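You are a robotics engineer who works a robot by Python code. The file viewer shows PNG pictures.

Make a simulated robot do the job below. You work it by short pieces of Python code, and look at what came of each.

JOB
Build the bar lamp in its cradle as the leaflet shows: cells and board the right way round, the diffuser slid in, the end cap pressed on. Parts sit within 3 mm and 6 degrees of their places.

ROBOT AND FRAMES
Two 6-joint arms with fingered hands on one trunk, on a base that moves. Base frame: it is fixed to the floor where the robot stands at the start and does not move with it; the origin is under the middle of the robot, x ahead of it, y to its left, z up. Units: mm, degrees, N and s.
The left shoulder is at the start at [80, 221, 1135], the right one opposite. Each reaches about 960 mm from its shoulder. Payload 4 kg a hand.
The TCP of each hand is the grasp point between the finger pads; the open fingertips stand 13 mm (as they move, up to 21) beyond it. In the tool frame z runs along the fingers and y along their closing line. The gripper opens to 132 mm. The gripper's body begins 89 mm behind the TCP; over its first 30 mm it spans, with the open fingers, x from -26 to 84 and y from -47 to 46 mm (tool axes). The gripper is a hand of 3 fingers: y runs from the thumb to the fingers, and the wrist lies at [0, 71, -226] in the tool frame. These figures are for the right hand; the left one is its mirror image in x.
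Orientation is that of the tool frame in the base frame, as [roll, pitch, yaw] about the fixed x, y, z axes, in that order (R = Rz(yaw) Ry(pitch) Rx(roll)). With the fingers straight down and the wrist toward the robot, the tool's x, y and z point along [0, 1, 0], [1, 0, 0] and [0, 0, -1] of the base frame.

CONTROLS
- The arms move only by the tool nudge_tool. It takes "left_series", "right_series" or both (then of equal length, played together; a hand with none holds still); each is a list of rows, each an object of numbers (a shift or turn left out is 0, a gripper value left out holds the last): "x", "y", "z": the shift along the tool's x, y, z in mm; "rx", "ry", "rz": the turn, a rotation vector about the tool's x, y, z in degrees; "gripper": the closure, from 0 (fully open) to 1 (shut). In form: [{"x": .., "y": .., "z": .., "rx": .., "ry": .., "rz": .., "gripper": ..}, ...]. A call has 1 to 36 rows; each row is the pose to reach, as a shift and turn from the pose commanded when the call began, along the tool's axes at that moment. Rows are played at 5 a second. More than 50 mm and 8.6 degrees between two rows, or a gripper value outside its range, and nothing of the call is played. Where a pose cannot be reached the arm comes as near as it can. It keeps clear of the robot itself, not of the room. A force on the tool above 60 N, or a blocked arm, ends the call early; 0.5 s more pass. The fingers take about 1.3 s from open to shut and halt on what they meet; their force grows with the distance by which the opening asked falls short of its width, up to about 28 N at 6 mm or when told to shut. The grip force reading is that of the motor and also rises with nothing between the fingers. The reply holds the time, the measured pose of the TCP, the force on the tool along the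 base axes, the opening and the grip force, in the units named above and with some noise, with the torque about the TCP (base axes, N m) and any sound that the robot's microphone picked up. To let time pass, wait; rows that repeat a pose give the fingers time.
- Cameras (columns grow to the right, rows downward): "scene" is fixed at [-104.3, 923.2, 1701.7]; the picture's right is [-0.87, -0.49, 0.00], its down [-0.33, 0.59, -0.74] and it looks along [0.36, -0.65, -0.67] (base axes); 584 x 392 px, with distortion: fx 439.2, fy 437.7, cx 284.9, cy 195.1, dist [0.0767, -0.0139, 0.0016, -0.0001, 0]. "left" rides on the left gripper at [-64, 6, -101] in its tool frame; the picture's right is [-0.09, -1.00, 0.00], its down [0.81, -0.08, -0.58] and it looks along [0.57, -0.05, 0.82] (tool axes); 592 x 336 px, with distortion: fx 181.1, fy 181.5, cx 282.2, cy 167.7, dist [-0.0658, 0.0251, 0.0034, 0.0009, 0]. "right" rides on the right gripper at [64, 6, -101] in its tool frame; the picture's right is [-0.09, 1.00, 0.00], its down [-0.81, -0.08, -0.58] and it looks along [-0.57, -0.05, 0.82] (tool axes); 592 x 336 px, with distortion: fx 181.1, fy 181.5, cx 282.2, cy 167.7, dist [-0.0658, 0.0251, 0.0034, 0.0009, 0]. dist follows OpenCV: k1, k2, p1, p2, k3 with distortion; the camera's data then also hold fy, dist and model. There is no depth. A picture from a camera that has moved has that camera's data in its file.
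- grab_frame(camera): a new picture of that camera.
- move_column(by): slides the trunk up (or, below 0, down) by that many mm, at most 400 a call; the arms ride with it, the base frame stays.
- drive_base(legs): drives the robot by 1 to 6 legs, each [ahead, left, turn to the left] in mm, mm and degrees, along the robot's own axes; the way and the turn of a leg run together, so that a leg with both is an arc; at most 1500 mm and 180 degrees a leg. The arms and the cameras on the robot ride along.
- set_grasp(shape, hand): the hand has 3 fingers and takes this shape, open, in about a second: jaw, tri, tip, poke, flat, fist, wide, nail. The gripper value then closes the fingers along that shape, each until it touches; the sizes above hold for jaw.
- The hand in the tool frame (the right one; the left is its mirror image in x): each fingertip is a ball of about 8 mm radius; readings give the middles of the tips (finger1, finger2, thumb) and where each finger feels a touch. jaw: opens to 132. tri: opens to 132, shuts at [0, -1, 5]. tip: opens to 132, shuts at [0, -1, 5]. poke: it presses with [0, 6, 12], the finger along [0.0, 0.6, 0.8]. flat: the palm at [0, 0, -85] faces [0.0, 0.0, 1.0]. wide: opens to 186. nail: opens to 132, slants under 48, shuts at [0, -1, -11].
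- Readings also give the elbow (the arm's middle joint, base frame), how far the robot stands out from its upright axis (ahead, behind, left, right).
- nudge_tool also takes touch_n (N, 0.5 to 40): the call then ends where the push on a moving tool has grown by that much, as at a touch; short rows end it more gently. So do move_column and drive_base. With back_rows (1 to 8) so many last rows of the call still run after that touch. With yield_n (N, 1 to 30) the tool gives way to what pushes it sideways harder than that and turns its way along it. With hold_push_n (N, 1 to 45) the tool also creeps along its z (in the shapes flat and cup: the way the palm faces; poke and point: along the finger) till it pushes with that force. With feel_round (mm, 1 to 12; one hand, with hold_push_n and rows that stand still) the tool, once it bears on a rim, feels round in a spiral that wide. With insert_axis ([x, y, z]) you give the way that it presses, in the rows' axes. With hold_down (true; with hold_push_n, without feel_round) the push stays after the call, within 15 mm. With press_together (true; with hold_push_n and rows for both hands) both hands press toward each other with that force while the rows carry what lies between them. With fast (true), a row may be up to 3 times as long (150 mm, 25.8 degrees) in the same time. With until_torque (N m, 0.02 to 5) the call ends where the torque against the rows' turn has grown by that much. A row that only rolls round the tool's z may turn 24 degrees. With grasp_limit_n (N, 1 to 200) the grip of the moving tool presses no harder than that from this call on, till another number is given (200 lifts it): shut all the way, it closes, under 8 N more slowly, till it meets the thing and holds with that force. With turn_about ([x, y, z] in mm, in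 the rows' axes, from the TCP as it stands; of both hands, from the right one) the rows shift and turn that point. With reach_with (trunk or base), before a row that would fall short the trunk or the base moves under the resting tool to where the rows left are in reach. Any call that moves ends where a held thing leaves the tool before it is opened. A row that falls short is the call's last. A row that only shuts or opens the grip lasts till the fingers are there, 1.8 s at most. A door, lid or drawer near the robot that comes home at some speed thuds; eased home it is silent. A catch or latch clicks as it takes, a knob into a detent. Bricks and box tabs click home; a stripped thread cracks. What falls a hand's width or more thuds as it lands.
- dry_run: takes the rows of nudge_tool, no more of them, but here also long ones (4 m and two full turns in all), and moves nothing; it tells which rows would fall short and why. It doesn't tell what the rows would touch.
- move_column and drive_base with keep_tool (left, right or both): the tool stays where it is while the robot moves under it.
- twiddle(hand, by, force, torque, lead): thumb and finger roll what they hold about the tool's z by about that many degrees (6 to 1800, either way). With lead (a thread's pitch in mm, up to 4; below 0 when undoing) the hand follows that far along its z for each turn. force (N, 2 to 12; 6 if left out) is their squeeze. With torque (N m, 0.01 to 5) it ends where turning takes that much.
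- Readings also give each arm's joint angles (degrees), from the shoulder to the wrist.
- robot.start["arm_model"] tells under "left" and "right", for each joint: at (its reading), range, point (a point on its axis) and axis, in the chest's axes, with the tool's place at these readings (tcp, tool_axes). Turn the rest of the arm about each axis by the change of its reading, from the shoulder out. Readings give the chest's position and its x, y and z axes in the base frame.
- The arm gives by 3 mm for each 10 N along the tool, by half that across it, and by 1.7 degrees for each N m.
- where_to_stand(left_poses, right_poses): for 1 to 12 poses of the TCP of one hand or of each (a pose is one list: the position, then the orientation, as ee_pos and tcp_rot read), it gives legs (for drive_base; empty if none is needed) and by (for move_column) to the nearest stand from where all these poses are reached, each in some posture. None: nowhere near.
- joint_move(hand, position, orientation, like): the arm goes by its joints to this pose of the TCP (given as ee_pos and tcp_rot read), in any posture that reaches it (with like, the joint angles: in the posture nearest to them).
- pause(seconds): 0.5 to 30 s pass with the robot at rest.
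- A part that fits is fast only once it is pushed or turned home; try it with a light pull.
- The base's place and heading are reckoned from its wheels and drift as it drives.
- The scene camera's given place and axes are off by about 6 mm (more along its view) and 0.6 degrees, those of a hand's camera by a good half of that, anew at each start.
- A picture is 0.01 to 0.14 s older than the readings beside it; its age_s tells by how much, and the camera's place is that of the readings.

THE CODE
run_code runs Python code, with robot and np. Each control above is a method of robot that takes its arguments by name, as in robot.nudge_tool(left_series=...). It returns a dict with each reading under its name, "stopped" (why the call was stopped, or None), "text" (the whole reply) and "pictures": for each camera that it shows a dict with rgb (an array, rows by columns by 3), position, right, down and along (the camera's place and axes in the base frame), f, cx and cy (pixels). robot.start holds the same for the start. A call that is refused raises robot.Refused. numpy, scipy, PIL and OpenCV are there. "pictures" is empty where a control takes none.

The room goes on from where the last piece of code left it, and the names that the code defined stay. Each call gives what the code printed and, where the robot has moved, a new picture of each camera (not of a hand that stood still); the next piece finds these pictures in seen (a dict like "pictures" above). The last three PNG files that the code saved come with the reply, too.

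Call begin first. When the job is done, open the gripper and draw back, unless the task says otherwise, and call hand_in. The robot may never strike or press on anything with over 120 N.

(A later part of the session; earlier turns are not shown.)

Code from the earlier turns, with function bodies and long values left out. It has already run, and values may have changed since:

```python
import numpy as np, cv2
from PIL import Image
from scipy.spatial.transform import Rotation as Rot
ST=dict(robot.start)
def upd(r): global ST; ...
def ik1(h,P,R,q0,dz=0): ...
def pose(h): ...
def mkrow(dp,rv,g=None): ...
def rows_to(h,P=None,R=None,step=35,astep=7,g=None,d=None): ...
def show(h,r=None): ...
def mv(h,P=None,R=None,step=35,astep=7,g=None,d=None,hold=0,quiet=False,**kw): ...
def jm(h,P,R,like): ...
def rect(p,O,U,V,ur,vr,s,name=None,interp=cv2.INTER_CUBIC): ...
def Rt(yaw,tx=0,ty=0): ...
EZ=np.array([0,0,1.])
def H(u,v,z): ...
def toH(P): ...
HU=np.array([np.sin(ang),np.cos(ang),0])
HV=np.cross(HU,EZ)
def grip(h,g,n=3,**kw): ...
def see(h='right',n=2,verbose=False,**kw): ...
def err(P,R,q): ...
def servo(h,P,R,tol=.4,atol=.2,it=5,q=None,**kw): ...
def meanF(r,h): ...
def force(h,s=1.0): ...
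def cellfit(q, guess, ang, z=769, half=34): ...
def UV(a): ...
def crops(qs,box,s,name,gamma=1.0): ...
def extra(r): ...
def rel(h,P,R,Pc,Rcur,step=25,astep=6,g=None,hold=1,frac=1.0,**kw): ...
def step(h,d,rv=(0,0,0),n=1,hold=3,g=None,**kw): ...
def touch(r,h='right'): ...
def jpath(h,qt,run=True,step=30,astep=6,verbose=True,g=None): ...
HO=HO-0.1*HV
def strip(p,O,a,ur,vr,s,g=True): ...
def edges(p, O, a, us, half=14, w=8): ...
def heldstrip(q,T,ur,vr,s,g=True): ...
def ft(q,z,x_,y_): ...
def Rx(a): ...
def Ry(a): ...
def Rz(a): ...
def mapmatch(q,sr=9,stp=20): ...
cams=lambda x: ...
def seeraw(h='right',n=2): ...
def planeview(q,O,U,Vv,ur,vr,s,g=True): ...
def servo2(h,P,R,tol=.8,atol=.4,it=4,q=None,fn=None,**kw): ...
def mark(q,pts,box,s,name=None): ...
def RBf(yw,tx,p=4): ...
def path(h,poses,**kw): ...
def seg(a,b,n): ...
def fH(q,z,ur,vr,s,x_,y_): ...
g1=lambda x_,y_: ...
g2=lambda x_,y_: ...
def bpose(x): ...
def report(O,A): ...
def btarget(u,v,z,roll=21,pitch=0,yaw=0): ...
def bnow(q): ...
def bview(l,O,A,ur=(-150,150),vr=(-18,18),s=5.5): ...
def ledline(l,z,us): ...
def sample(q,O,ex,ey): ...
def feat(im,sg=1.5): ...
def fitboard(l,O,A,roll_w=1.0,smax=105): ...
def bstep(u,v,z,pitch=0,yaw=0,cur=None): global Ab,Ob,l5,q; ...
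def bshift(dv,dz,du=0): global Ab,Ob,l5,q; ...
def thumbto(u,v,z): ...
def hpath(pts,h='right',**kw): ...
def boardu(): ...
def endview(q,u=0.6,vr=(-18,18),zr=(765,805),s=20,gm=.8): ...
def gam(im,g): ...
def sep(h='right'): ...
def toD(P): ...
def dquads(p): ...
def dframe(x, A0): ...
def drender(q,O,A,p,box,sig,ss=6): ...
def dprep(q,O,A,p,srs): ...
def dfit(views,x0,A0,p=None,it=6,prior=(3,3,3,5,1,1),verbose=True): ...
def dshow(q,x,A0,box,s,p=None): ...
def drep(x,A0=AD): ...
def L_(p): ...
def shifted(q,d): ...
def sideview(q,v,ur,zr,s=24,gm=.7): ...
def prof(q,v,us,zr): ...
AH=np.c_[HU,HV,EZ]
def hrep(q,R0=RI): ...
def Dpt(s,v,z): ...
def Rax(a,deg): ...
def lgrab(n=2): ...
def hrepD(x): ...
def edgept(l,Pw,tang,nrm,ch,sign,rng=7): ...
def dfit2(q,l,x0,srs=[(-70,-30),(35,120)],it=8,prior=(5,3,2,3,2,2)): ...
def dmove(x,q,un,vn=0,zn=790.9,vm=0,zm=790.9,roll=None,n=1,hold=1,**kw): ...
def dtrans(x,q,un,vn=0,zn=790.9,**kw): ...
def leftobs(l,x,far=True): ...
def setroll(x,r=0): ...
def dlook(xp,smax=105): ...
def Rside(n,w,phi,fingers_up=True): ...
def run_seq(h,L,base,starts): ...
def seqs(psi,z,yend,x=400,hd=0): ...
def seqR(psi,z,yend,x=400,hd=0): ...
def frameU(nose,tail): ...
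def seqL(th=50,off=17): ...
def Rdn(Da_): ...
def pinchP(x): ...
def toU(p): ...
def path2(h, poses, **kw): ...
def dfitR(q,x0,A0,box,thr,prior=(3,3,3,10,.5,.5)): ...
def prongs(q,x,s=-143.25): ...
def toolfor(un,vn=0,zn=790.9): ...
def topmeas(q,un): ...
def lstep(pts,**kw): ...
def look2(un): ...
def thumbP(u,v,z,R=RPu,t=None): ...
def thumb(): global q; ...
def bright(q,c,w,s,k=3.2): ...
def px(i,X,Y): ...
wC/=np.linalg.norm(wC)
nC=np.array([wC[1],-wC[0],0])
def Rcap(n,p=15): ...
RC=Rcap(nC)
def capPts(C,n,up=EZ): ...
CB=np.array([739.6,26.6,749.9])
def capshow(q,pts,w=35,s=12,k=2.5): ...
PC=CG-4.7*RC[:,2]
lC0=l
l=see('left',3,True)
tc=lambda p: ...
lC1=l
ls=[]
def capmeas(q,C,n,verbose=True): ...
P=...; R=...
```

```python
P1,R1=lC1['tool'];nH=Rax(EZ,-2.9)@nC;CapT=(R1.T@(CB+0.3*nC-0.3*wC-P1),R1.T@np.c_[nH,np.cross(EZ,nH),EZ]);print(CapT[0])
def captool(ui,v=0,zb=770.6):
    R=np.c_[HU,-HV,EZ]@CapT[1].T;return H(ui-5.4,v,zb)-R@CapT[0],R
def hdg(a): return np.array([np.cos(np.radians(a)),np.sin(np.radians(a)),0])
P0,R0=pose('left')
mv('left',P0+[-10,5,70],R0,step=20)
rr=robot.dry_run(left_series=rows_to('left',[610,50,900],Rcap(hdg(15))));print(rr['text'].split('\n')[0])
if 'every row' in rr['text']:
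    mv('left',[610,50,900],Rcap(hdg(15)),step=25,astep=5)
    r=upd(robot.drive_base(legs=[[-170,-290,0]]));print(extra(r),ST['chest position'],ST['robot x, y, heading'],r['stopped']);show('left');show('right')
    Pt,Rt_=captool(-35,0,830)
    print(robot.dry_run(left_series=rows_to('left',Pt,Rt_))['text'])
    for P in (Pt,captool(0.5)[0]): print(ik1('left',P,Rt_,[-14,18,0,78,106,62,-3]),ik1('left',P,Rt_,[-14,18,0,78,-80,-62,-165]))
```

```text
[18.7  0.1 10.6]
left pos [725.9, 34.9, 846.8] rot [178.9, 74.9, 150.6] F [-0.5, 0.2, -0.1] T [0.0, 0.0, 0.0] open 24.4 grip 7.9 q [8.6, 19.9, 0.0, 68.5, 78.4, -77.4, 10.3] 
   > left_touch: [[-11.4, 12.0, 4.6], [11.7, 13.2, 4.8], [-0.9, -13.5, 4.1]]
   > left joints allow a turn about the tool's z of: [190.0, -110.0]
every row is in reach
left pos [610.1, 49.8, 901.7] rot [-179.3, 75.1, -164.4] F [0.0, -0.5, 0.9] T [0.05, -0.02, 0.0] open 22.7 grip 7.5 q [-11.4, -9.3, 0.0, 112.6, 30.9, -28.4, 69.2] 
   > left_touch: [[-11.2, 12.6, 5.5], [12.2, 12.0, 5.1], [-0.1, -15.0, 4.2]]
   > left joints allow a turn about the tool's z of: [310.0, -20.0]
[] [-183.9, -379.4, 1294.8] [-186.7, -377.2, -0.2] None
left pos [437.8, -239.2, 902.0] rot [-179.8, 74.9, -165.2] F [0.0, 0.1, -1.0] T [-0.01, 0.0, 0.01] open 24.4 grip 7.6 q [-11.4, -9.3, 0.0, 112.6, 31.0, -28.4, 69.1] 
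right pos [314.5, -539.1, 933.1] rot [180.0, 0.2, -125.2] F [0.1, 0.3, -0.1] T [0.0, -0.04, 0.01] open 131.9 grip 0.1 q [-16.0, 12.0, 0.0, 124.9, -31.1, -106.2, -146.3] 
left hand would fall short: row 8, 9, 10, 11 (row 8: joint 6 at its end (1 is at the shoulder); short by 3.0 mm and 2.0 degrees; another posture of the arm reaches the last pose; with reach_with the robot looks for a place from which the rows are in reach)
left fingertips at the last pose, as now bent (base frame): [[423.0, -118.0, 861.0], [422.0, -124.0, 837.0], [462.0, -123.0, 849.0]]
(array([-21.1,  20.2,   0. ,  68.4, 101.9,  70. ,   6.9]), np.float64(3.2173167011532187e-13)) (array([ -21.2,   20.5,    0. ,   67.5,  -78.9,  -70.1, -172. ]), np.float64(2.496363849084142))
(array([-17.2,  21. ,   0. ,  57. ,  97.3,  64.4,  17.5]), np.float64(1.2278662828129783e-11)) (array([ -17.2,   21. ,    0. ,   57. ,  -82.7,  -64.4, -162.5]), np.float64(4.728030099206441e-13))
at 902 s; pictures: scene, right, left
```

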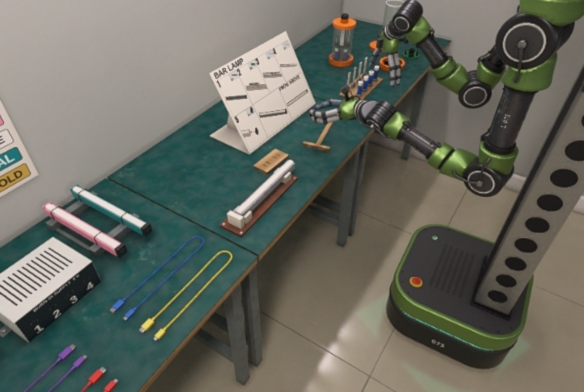

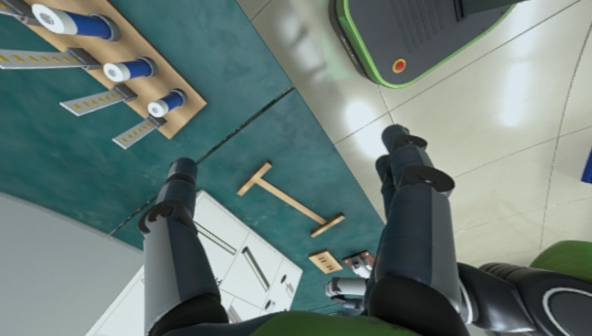

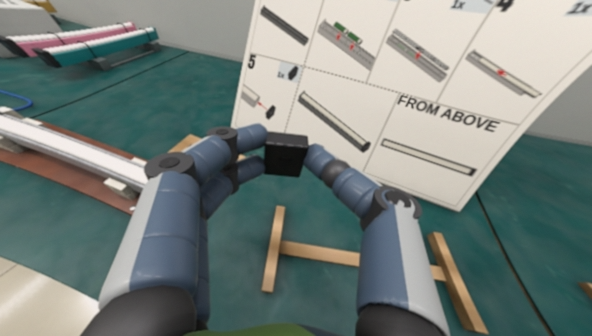

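```python
Pt,Rt_=captool(-45,0,860)
qt,e=ik1('left',Pt,Rt_,[-21,20,0,68,102,70,7]);print(qt,e)
T=jpath('left',qt,run=False)
pts=np.array([(0,0,20),(-84,0,-100),(0,71,-226),(0,60,-45),(0,-60,-45)])
for P,R in T[::20]:
    W=np.array([P+R@p for p in pts]);print(P.round(),'zmin',W[:,2].min().round(),'ymin',W[:,1].min().round(),'xmax',W[:,0].max().round(),'tilt',np.degrees(np.arccos((R@CapT[1])[2,2])).round())
```

```text
[-22.2  20.3   0.   73.3 103.4  72.1   2. ] 4.3345204220918527e-13
n 17 path [[436.0, -237.0, 903.0], [467.0, -241.0, 938.0], [489.0, -229.0, 964.0], [502.0, -204.0, 975.0], [506.0, -177.0, 971.0], [500.0, -154.0, 954.0], [488.0, -139.0, 932.0], [471.0, -133.0, 909.0], [450.0, -135.0, 889.0]]
[ 436. -237.  903.] zmin 898.0 ymin -306.0 xmax 455.0 tilt 0.0
[ 461. -242.  930.] zmin 928.0 ymin -311.0 xmax 480.0 tilt 9.0
[ 480. -236.  953.] zmin 943.0 ymin -306.0 xmax 499.0 tilt 17.0
[ 494. -222.  969.] zmin 944.0 ymin -294.0 xmax 512.0 tilt 23.0
[ 502. -203.  976.] zmin 940.0 ymin -275.0 xmax 519.0 tilt 27.0
[ 506. -182.  973.] zmin 938.0 ymin -283.0 xmax 521.0 tilt 29.0
[ 503. -162.  962.] zmin 936.0 ymin -296.0 xmax 518.0 tilt 28.0
[ 495. -146.  944.] zmin 925.0 ymin -310.0 xmax 522.0 tilt 24.0
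[ 481. -136.  923.] zmin 912.0 ymin -325.0 xmax 521.0 tilt 18.0
[ 462. -133.  900.] zmin 896.0 ymin -340.0 xmax 513.0 tilt 10.0
code204:6: RuntimeWarning: invalid value encountered in arccos
  W=np.array([P+R@p for p in pts]);print(P.round(),'zmin',W[:,2].min().round(),'ymin',W[:,1].min().round(),'xmax',W[:,0].max().round(),'tilt',np.degrees(np.arccos((R@CapT[1])[2,2])).round())
[ 439. -138.  881.] zmin 876.0 ymin -355.0 xmax 499.0 tilt nan
at 902 s; pictures: none, as the robot has not moved
```

```python
r=jm('left',Pt,Rt_,qt)
l=see('left',2,True);print(sep('left'),ST['left_touch'])
if abs(ST['left_joint angles'][5]-72)<10 and sep('left')>38:
    Pt,Rt_=captool(-24,0,770.6)
    rel('left',Pt+[0,0,25],Rt_,*l['tool'],step=20);l=see('left',2,True)
    rel('left',Pt,Rt_,*l['tool'],step=8,touch_n=3);l=see('left',4,True);print(err(Pt,Rt_,l))
    def inhand(v):
        vv=dict(v)
        for k in ('position','right','down','along'): vv[k]=lC1[k]
        return capmeas(vv,CB,nC)
    inhand(l)
    Image.fromarray(mark(l,[H(.4,v,z) for v in(-13.4,13.4) for z in(770.3,794.7)]+[H(40,v,794.7) for v in(-13.4,13.4)],(236,80,336,190),8)).save('/tmp/a.png')
```

```text
plan [-22.2  20.3   0.   73.3 103.4  72.1   2. ] 0.0
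Traceback (most recent call last):
  File "code205", line 1, in <module>
    r=jm('left',Pt,Rt_,qt)
  File "code9", line 5, in jm
    r=upd(robot.joint_move(hand=h,position=[float(a) for a in P],orientation=[float(a) for a in R2rpy(R)],like=[float(a) for a in q])); show(h,r); return r
          ~~~~~~~~~~~~~~~~^^^^^^^^^^^^^^^^^^^^^^^^^^^^^^^^^^^^^^^^^^^^^^^^^^^^^^^^^^^^^^^^^^^^^^^^^^^^^^^^^^^^^^^^^^^^^^^^^^^^^^^^^^^
Refused: it found no way there; nothing moved
at 902 s; pictures: scene
```

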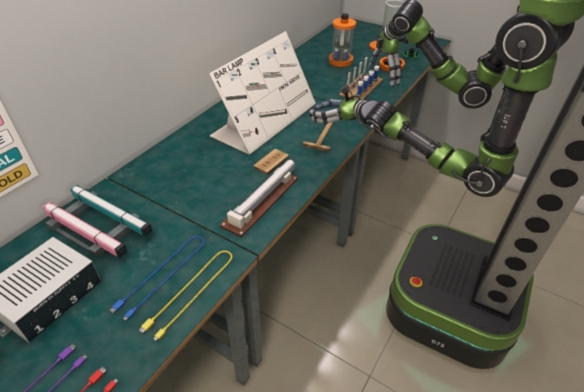

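```python
rr=robot.dry_run(right_series=rows_to('right',[290,-680,980],Rt(-145)));print(rr['text'].split('\n')[0])
if 'every row' in rr['text']: mv('right',[290,-680,980],Rt(-145),g=0.5)
T=jpath('left',qt,run=False,verbose=False);P0,R0=T[0];R0=Rot.from_matrix(R0).as_matrix()
rowsJ=[mkrow(R0.T@(P-P0),np.degrees(Rot.from_matrix(R0.T@R).as_rotvec())) for P,R in T[8::8]]
print(len(rowsJ),robot.dry_run(left_series=rowsJ)['text'])
```

```text
every row is in reach
right pos [291.0, -679.9, 979.9] rot [179.8, 0.1, -144.7] F [0.5, 0.6, 0.6] T [0.02, 0.01, -0.04] open 66.0 grip 0.0 q [3.2, 15.1, 0.0, 131.1, -33.1, -114.3, -151.4] 
   > left_touch: [[-10.5, 12.1, 4.8], [12.0, 13.0, 5.6], [0.4, -13.7, 4.3]]
   > right joints allow a turn about the tool's z of: [0.0, -30.0]
25 every row is in reach
left fingertips at the last pose, as now bent (base frame): [[423.0, -130.0, 890.0], [422.0, -136.0, 867.0], [462.0, -134.0, 878.0]]
at 904 s; pictures: scene, right
```

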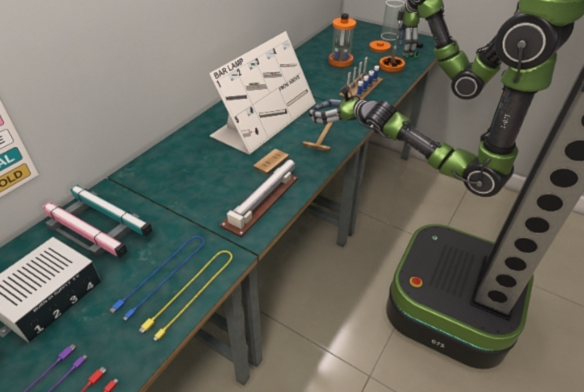

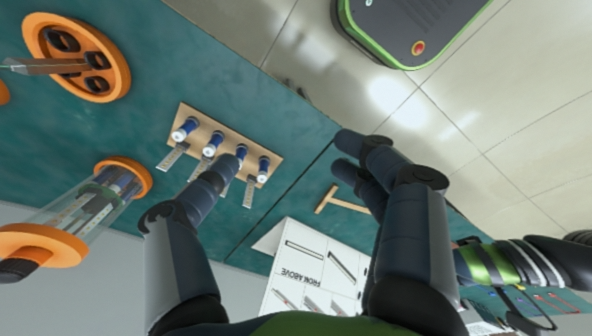

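```python
r=upd(robot.nudge_tool(left_series=rowsJ));show('left',r)
l=see('left',2,True);print(sep('left'),ST['left_touch'])
def inhand(v):
    vv=dict(v)
    for k in ('position','right','down','along'): vv[k]=lC1[k]
    return capmeas(vv,CB,nC)
if abs(ST['left_joint angles'][5]-72)<10 and sep('left')>38:
    Pt,Rt_=captool(-24,0,770.6)
    rel('left',Pt+[0,0,25],Rt_,*l['tool'],step=20);l=see('left',2,True)
    rel('left',Pt,Rt_,*l['tool'],step=8,touch_n=3);l=see('left',4,True);print(err(Pt,Rt_,l))
    inhand(l)
    Image.fromarray(mark(l,[H(.4,v,z) for v in(-13.4,13.4) for z in(770.3,794.7)]+[H(40,v,794.7) for v in(-13.4,13.4)],(236,80,336,190),8)).save('/tmp/a.png')
```

```text
left pos [440.7, -139.8, 880.1] rot [178.3, 75.0, -92.2] F [0.2, -0.4, 0.1] T [0.02, 0.0, 0.0] open 22.9 grip 7.4 q [-22.3, 20.2, 0.0, 73.5, 103.4, 72.3, 1.9] 
   > left_touch: [[-11.0, 12.7, 5.0], [11.5, 13.1, 5.0], [0.2, -13.5, 4.0]]
   > left joints allow a turn about the tool's z of: [100.0, -80.0]
loc n 65 med 0.19 dpos [-0.61, 1.15, 0.56] drot [0.02, -0.02, -0.19]
39.6 [[-11.0, 12.7, 5.0], [11.5, 13.1, 5.0], [0.2, -13.5, 4.0]]
loc n 10 med 0.22 dpos [-0.13, 0.66, 0.52] drot [0.02, -0.0, 0.0]
loc n 6 med 0.2 dpos [0.32, 0.99, 0.77] drot [0.02, 0.0, -0.04]
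(array([-0.7,  0.5,  0.7]), array([-0.2, -0.1,  0.3]))
{'rear': -3.5, 'front': 6.56, 'yawr': 2.13, 'yawf': 0.67, 'slotw': 0.44, 'slotz': 21.32}
at 913 s; pictures: scene, left, a.png
```

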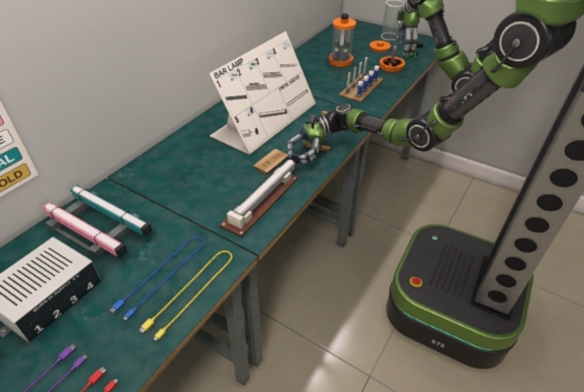

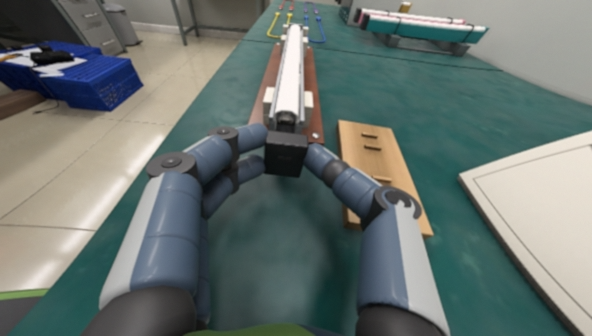

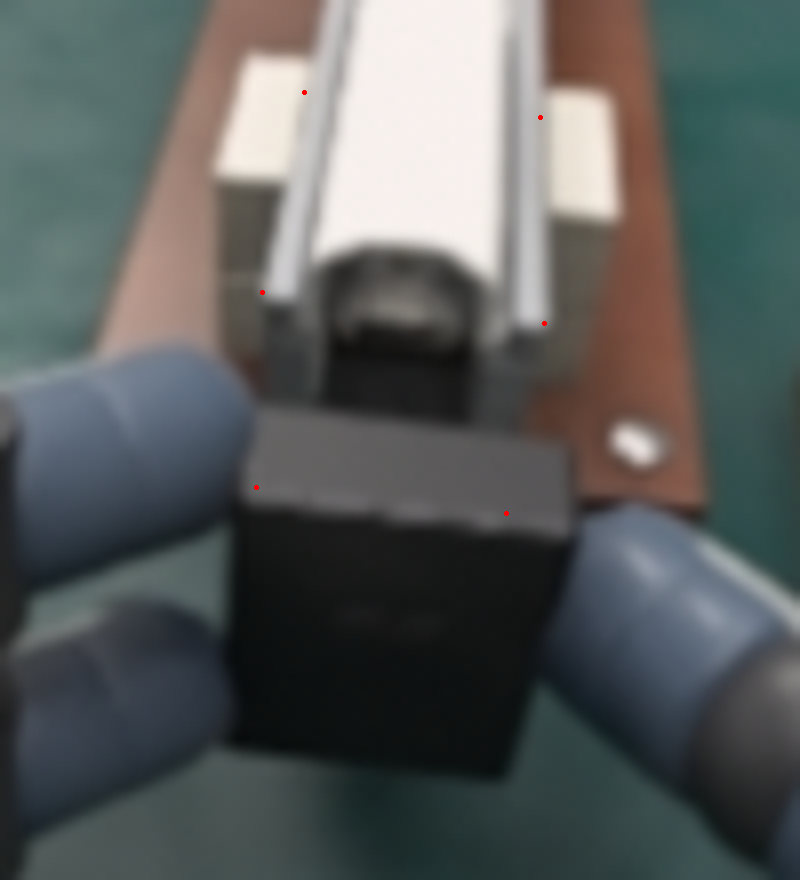

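```python
def capnow(v):
    P,R=v['tool'];return P+R@CapT[0],R@CapT[1]
def cappts(v):
    C,A=capnow(v);return capPts(C,A[:,0],A[:,2])
lref=dict(ls[-1])
Image.fromarray(np.hstack([capshow(lref,cappts(lref),30,11,2.2),capshow(l,cappts(l),30,11,2.2)])).save('/tmp/a.png')
C,A=capnow(l);print('cap bottom centre',toH(C),(AH.T@A).round(3))
def hmeas(l,us=(3,12)):
    im=rect(l,HO+794.7*EZ,HU,HV,us,(-18,18),10).astype(float)[...,2].mean(1)[::-1];v=np.linspace(-17.9,18,len(im));g=np.gradient(cv2.GaussianBlur(im[None],(0,0),3)[0])
    a=(v<-11.8)&(v>-16);b=(v>11.8)&(v<16);lo=v[a][g[a].argmax()];hi=v[b][g[b].argmin()]
    ends=[]
    for vv in (-11.8,11.8):
        im=rect(l,HO+794.7*EZ,HU,HV,(-5,6),(vv-.8,vv+.8),10).astype(float)[...,2].mean(0);u=np.linspace(-5,5.9,len(im));ends.append(round(u[np.gradient(cv2.GaussianBlur(im[None],(0,0),3)[0]).argmax()],2))
    print('housing centre',round((lo+hi)/2,2),'width',round(hi-lo,2),'ends',ends);return (lo+hi)/2,hi-lo,np.mean(ends)
hm=hmeas(l)
Image.fromarray(endview(l,.4,(-18,18),(770,806),22,.6)).save('/tmp/b.png')
```

```text
cap bottom centre [-29.8   0.7 769.9] [[ 1.  0. -0.]
 [ 0. -1.  0.]
 [ 0.  0.  1.]]
housing centre 0.25 width 27.1 ends [np.float64(-0.5), np.float64(-0.2)]
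at 913 s; pictures: a.png, b.png
```

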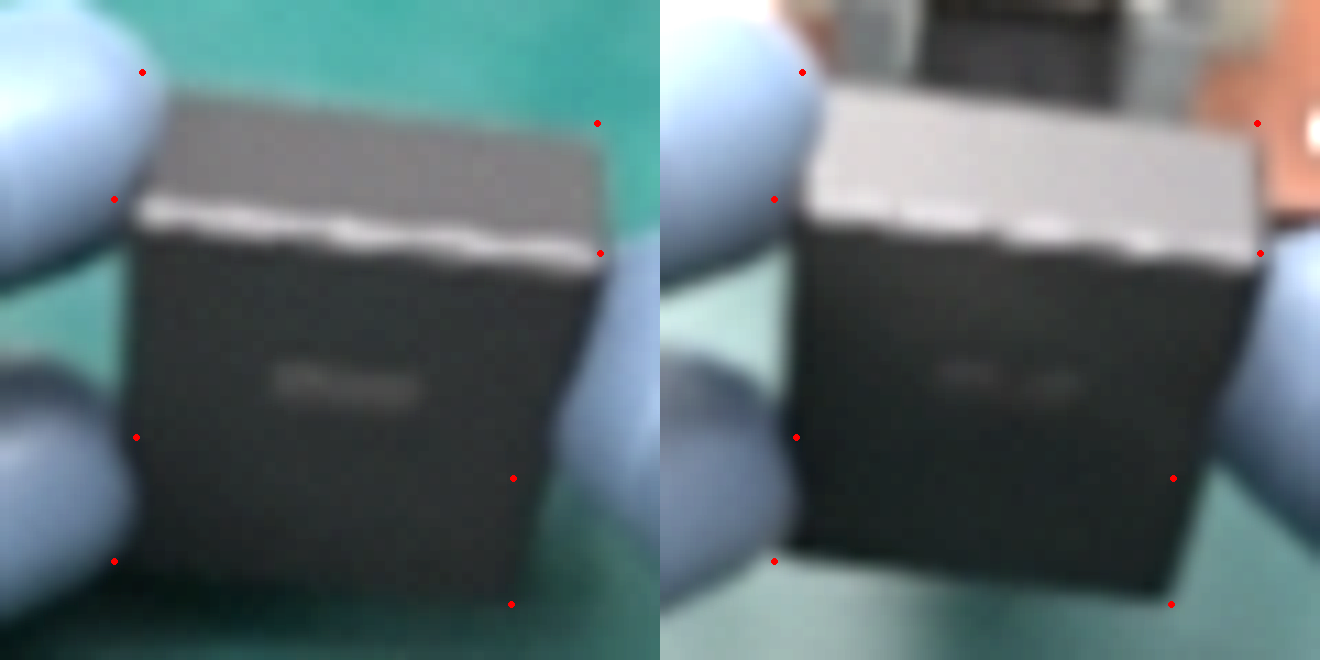

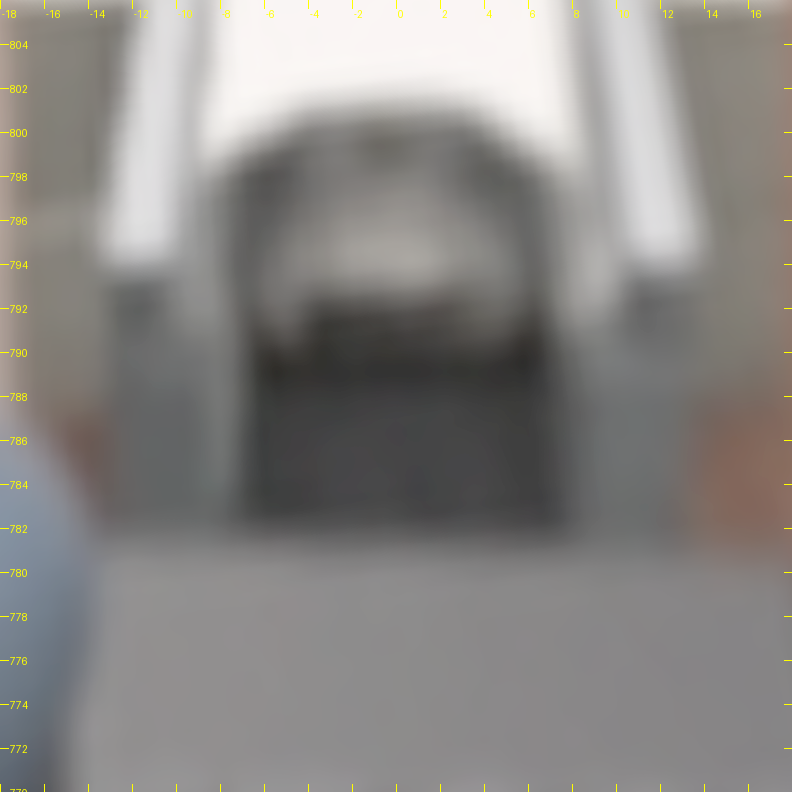

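```python
grip('left',1.0,n=4,grasp_limit_n=14)
def capgo(l,ui,v=0.15,zb=770.6,**kw):
    P,R=captool(ui,v,zb);return rel('left',P,R,*l['tool'],**kw)
def caplook():
    l=see('left',4,True);C,A=capnow(l);c=toH(C);print('inner face u',round(c[0]+5.4,1),'v',c[1].round(2),'zb',c[2].round(2),'rot',np.degrees(Rot.from_matrix(np.c_[HU,-HV,EZ].T@A).as_rotvec()).round(2),ST['left_ft_force'],sep('left'));hmeas(l,(8,18))
    Image.fromarray(np.hstack([capshow(lref,cappts(lref),36,9,2.2),capshow(l,cappts(l),36,9,2.2)])).save('/tmp/a.png');return l
l=see('left',3);capgo(l,-11,step=5,touch_n=2.5);l=caplook()
```

```text
1.0 open 23.0 force 13.7 [[-12.3, 18.2, 5.3], [12.7, 18.3, 5.3], [-0.3, -19.2, 3.6]]  ['left_mean force: [-0.08, 0.13, -0.05]', 'left_touch: [[-11.1, 12.3, 4.7], [12.1, 12.6, 4.4], [0.2, -13.9, 3.7]]', 'right_mean force: [-0.3, 0.23, -0.08]', "left joints allow a turn about the tool's z of: [120.0, -40.0]"]
loc n 8 med 0.23 dpos [1.04, 1.64, -0.18] drot [0.02, -0.01, -0.03]
inner face u -11.5 v 0.43 zb 770.14 rot [ 0.3 -0.2  0.2] [0.2, -0.4, 0.9] 37.4
housing centre 0.4 width 26.8 ends [np.float64(-0.7), np.float64(-1.0)]
at 915 s; pictures: scene, left, a.png
```

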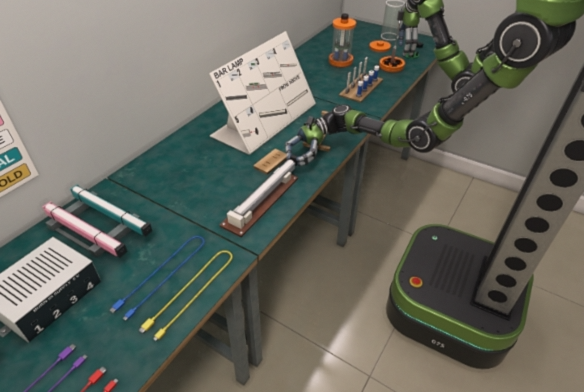

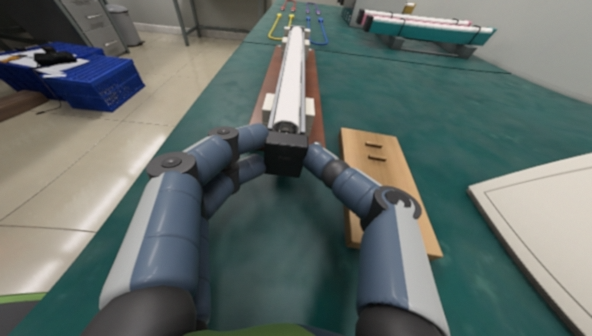

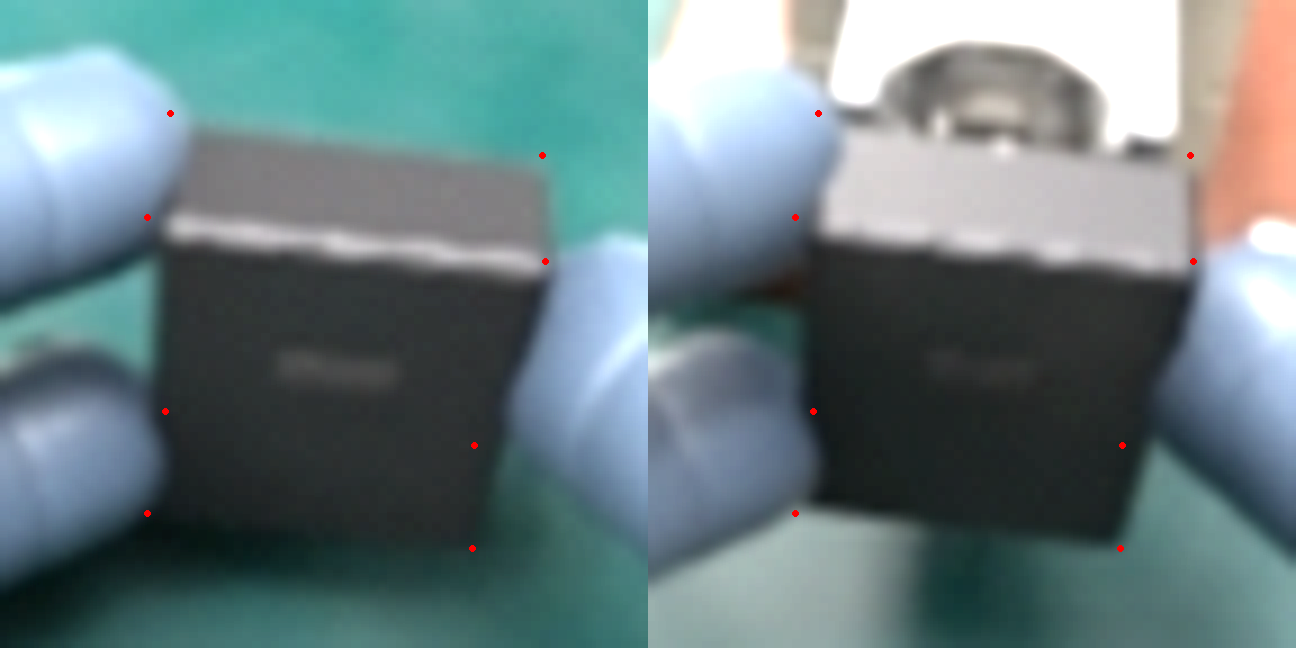

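```python
r=lstep([(0.8*i,-.1,-.2) for i in range(1,17)],touch_n=3)
print(r['text'][-400:] if 'sound' in r['text'] or 'click' in r['text'] else '')
print(force('left',.5),ST['left_ft_torque']);l=caplook()
```

```text
[-0.3, -1.5, 0.5] 37.5 918.4

[ 0.  -1.4 -0.1] [-0.02, -0.02, -0.01]
loc n 10 med 0.22 dpos [0.28, 1.34, 0.89] drot [0.02, -0.0, -0.02]
inner face u 1.1 v 0.48 zb 770.35 rot [ 0.2 -0.2  0.1] [1.0, -1.6, 0.6] 37.5
housing centre 0.9 width 26.8 ends [np.float64(-3.4), np.float64(-3.5)]
at 919 s; pictures: scene, left, a.png
```

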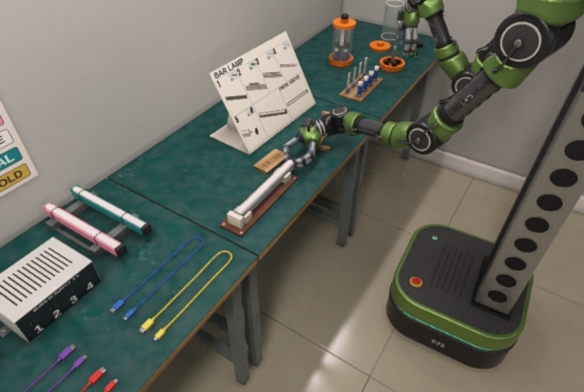

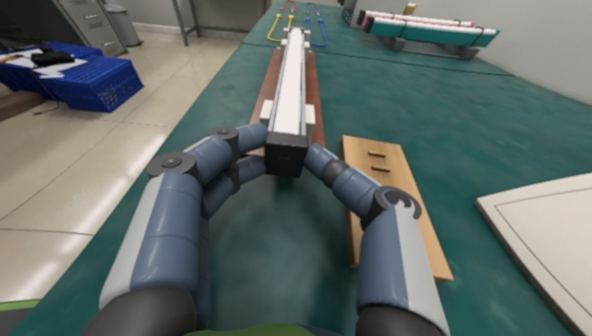

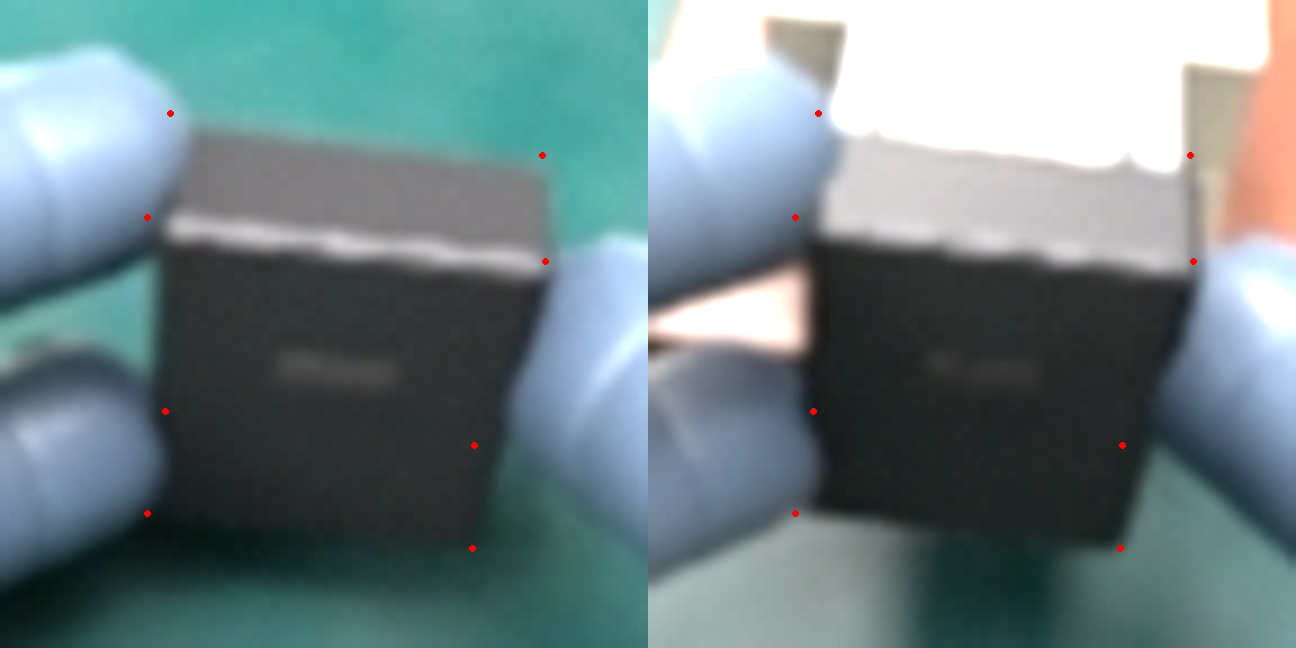

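```python
u0=toH(l['tool'][0])[0]
r=lstep([(0.7*i,0.1,0) for i in range(1,12)],touch_n=9)
print(extra(r))
print(force('left',1.0),ST['left_ft_torque'],extra(ST));l=caplook()
Image.fromarray(mark(l,[],(246,95,326,185),10)).save('/tmp/b.png')
```

```text
stopped in row 10 (left hand): the force on the tool changed by as much as was asked; the commanded pose now lies on the row's line, as far along as the tool got [-0.3, -4.4, -1.4] 37.6 921.4
['heard: snap', "stopped in row 10 (left hand): the force on the tool changed by as much as was asked; the commanded pose now lies on the row's line, as far along as the tool got"]
[ 0.5 -4.5 -1.1] [-0.02, -0.01, 0.01] []
loc n 9 med 0.16 dpos [-0.04, 1.41, -0.1] drot [0.02, -0.02, -0.02]
inner face u 1.5 v -0.37 zb 770.41 rot [ 0.2 -0.2  0.1] [0.7, -4.7, 0.0] 37.6
housing centre 0.1 width 27.0 ends [np.float64(-3.1), np.float64(-3.3)]
Traceback (most recent call last):
  File "code211", line 5, in <module>
    Image.fromarray(mark(l,[],(246,95,326,185),10)).save('/tmp/b.png')
                    ~~~~^^^^^^^^^^^^^^^^^^^^^^^^^^
  File "code76", line 18, in mark
    for u,v in proj(q,pts):
               ~~~~^^^^^^^
  File "code2", line 14, in proj
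    c=(P-p['position'])@Rc(p)
       ~^~~~~~~~~~~~~~
ValueError: operands could not be broadcast together with shapes (1,0) (3,)
at 922 s; pictures: scene, a.png
```

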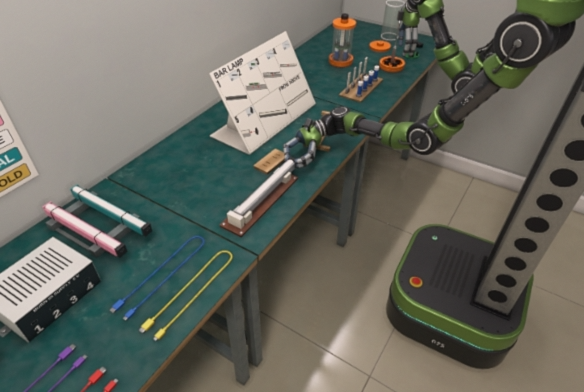

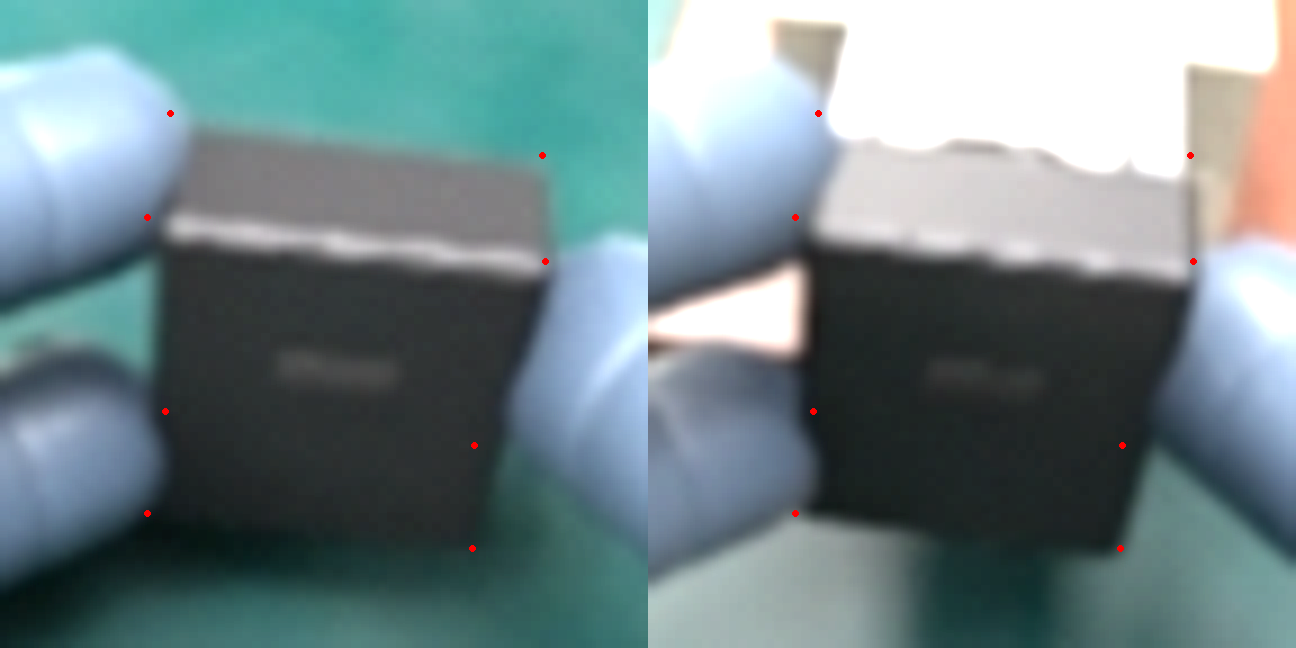

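```python
lA=l
r=lstep([(-0.6*i,0,0) for i in range(1,9)]+[(-4.8,0,0)]);print(extra(r),force('left',1.0))
l=caplook()
crops([lA,l],(250,80,326,165),8,'/tmp/b.png')
```

```text
[0.4, 0.3, -0.9] 39.8 924.4
[] [ 0.8  0.2 -0.8]
loc n 10 med 0.24 dpos [0.69, 0.59, -0.04] drot [0.01, -0.0, -0.01]
inner face u -0.9 v -0.58 zb 770.99 rot [ 0.2 -0.3  0.1] [0.9, 0.4, -1.4] 39.8
housing centre 0.2 width 27.4 ends [np.float64(-4.3), np.float64(-4.4)]
at 925 s; pictures: scene, a.png, b.png
```

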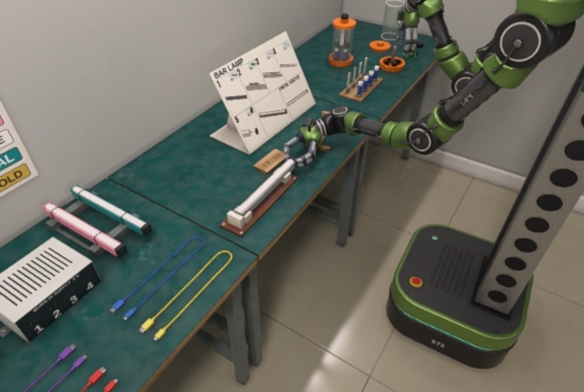

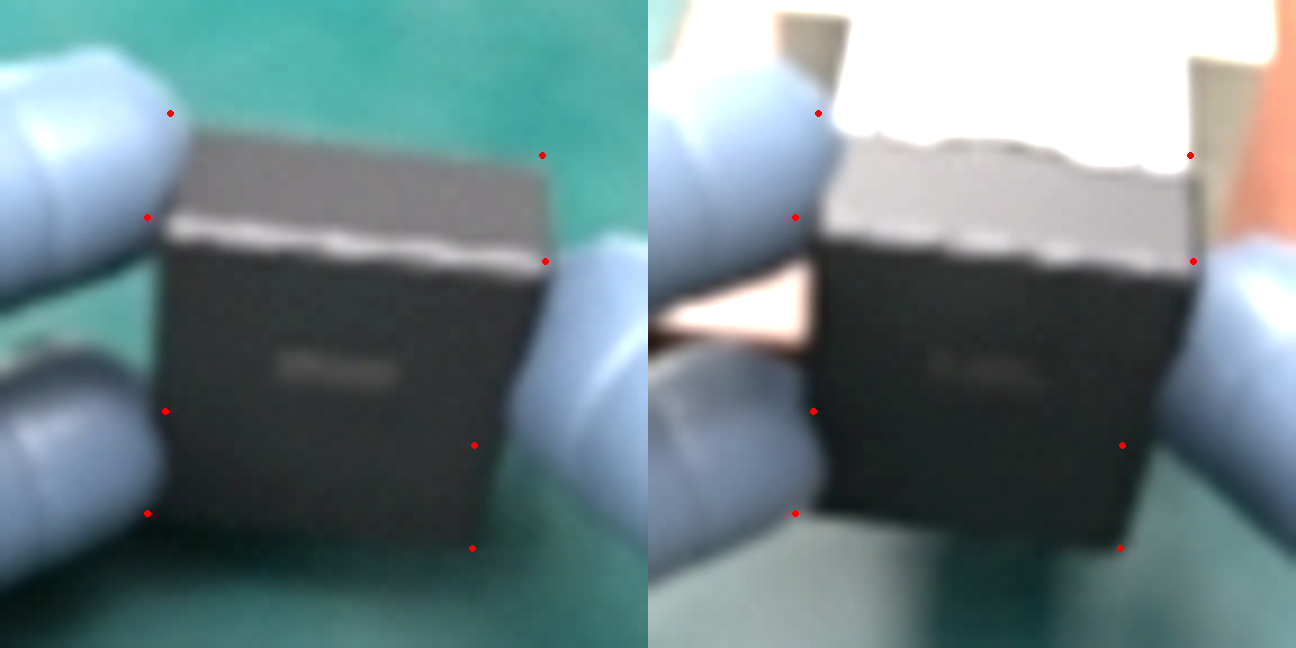

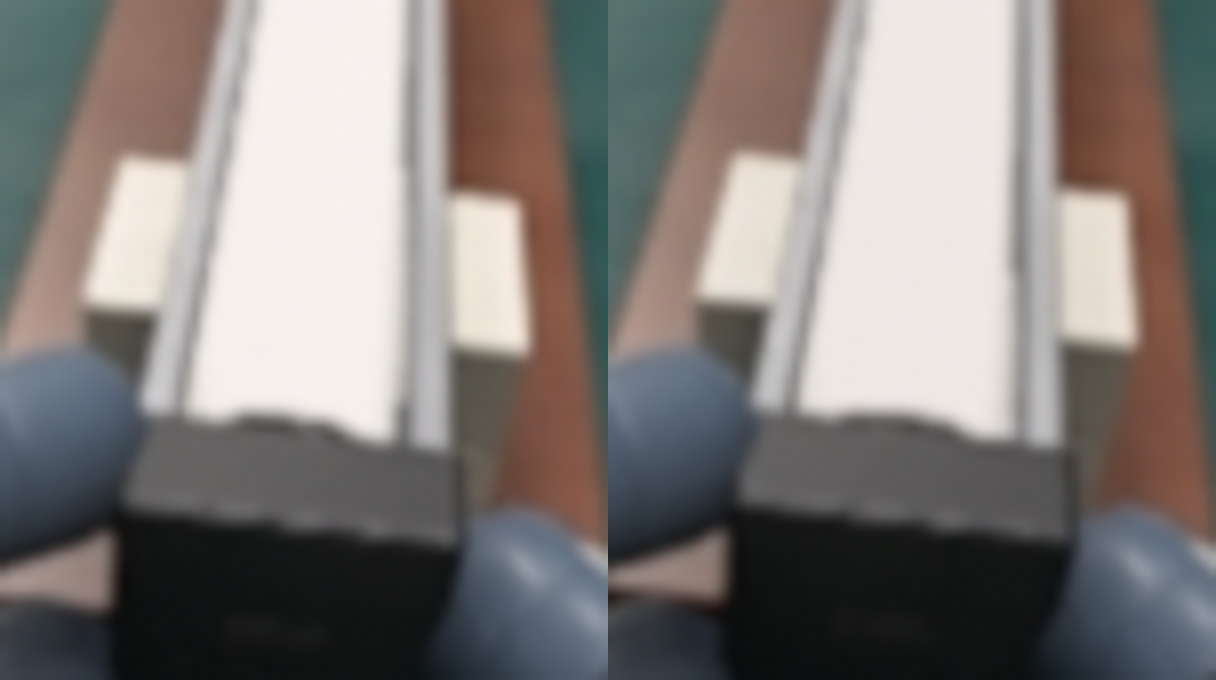

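```python
r=lstep([(-0.8,0,-.2),(-1.6,0,-.4),(-2.5,0,-.5),(-2.5,0,-.5)]);print(extra(r),force('left',.7))
lB2=caplook()
r=lstep([(0.7*i,0.3*min(1,i/2),0) for i in range(1,14)],touch_n=5);print(extra(r),force('left',.7))
l=caplook()
crops([lA,lB2,l],(250,80,326,165),6,'/tmp/b.png')
```

```text
[0.9, 1.0, -0.2] 38.6 926.2
[] [ 0.6  0.1 -0.9]
loc n 8 med 0.32 dpos [-0.1, 0.91, -0.12] drot [0.02, -0.02, -0.01]
inner face u -3.1 v -0.47 zb 769.54 rot [ 0.1 -0.2  0.1] [0.5, 0.4, -0.5] 39.8
housing centre 0.2 width 27.0 ends [np.float64(3.8), np.float64(3.3)]
stopped in row 13 (left hand): the force on the tool changed by as much as was asked; the commanded pose now lies on the row's line, as far along as the tool got [-1.2, -2.9, -0.4] 38.6 930.0
["stopped in row 13 (left hand): the force on the tool changed by as much as was asked; the commanded pose now lies on the row's line, as far along as the tool got"] [-1.6 -2.8 -0.6]
loc n 10 med 0.22 dpos [-0.35, 0.8, 0.35] drot [0.02, -0.02, -0.02]
inner face u 1.3 v 0.76 zb 769.61 rot [ 0.2 -0.1  0.2] [-1.5, -2.1, -0.8] 38.6
housing centre 1.15 width 26.9 ends [np.float64(-3.8), np.float64(-4.1)]
at 931 s; pictures: scene, a.png, b.png
```

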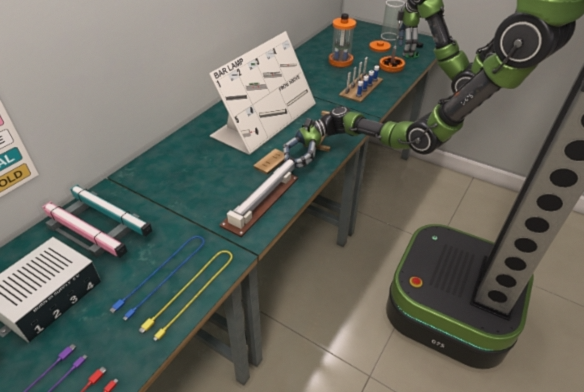

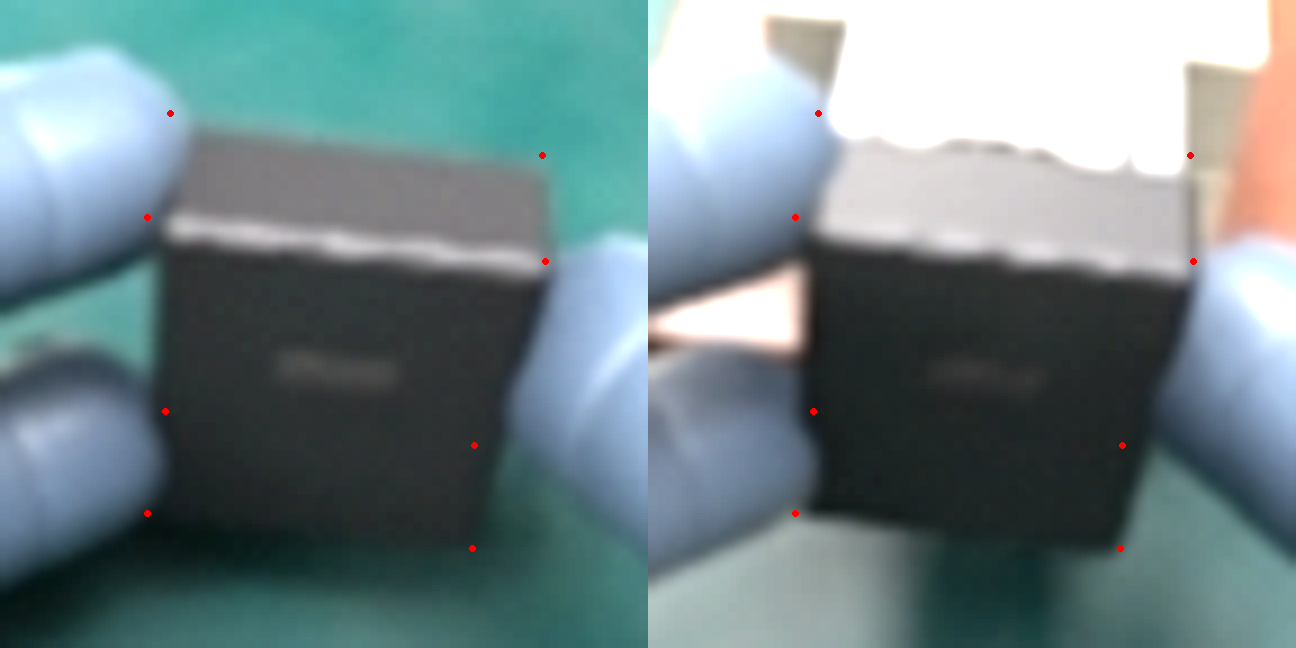

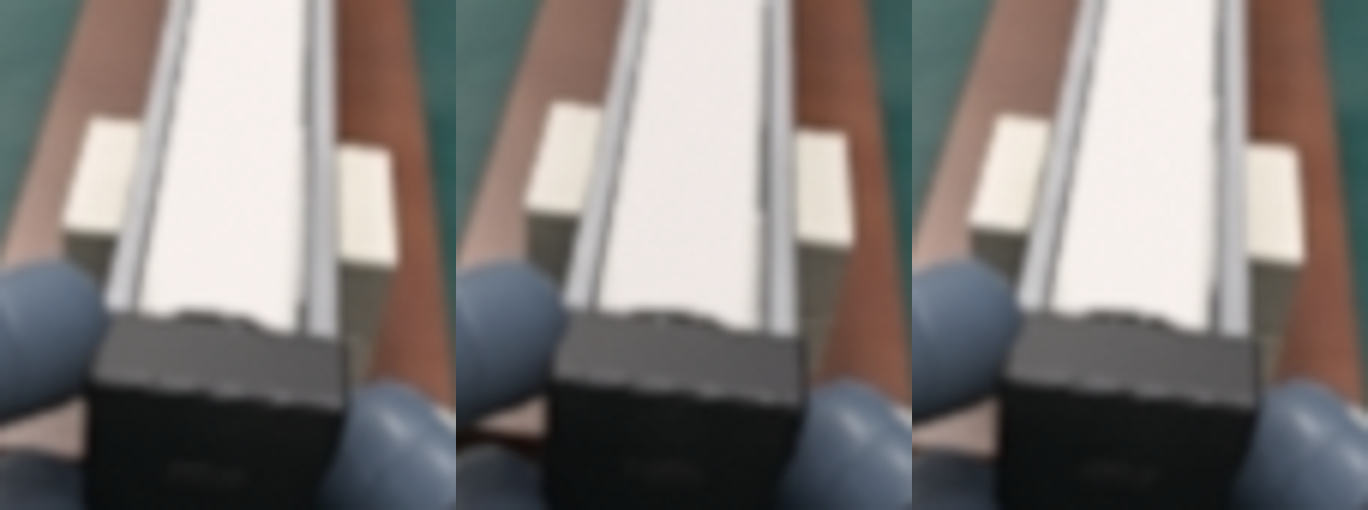

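```python
r=robot.pause(seconds=0.5)
print(r['text'])
```

```text
time_s: 931.2
left_ee_pos: [443.3, -91.7, 790.9]
left_tcp_rot: [178.4, 75.2, -92.2]
left_ft_force: [-1.5, -2.4, -1.2]
left_mean force: [-1.23, -2.79, -0.66]
left_ft_torque: [0.02, 0.0, -0.05]
left_opening: 23.7
left_grip_force: 14.1
left_shape: jaw
left_fingertips: [[-12.3, 18.2, 5.3], [11.8, 19.1, 5.8], [0.0, -19.9, 2.9]]
left_touch: [[-11.0, 11.8, 5.1], [11.9, 13.2, 5.0], [0.3, -14.2, 4.2]]
left_joint angles: [-17.3, 20.7, 0.0, 57.3, 97.3, 64.7, 17.2]
left_elbow: [56.0, -213.9, 957.3]
right_ee_pos: [291.1, -680.9, 979.2]
right_tcp_rot: [179.8, 0.1, -144.7]
right_ft_force: [-0.2, -0.4, 0.8]
right_mean force: [0.12, -0.2, 0.3]
right_ft_torque: [-0.01, 0.01, 0.04]
right_opening: 66.0
right_grip_force: 0.1
right_shape: jaw
right_fingertips: [[12.5, 41.1, 5.4], [-12.5, 41.7, 5.4], [0.4, -42.0, 4.7]]
right_joint angles: [3.1, 15.0, 0.0, 131.2, -33.1, -114.4, -151.4]
right_elbow: [28.7, -607.2, 937.4]
trunk travel left (down, up): [-548.0, 292.0]
robot x, y, heading: [-186.7, -377.2, -0.2]
stands out: [690.0, 290.0, 312.0, 364.0]
chest position: [-182.0, -379.9, 1294.1]
chest axes: [[1.0, -0.0073, -0.0024], [0.0073, 1.0, 0.0007], [0.0024, -0.0007, 1.0]]
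at 931 s; pictures: scene
```

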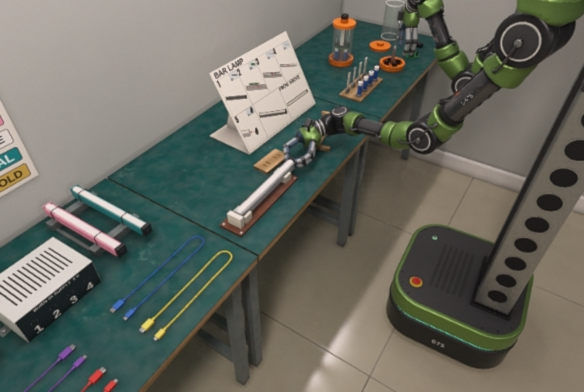

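```python
lstep([(-1,-0.5,0)]*2)
print(force('left',0.6))
print(pose('left')[1].round(2), toH(pose('left')[0]))
grip('left',0.75,n=3)
print(force('left',0.6))
grip('left',0.6,n=3)
print(force('left',0.6))
```

```text
[0.4, -0.8, 0.2] 38.6 931.7
[-0.4 -0.7 -0.8]
[[-0.  -1.   0. ]
 [-0.3  0.   1. ]
 [-1.   0.  -0.3]] [-10.5   0.6 789.7]
0.75 open 32.8 force 0.1 [[-11.5, 24.6, 4.4], [11.3, 23.8, 5.4], [0.0, -25.4, 3.8]]  ['left_mean force: [-0.21, -0.03, -0.24]', 'right_mean force: [-0.08, -0.13, 0.17]', "left joints allow a turn about the tool's z of: [130.0, -40.0]"]
[ 0.6  0.2 -0.2]
0.6 open 52.4 force 0.1 [[-11.7, 34.0, 5.7], [12.3, 34.1, 4.8], [-0.1, -34.7, 4.2]]  ['left_mean force: [-0.17, 0.23, 0.06]', 'right_mean force: [0.04, 0.06, 0.09]', "left joints allow a turn about the tool's z of: [130.0, -40.0]"]
[-0.1  0.1 -0.2]
at 936 s; pictures: scene, left
```

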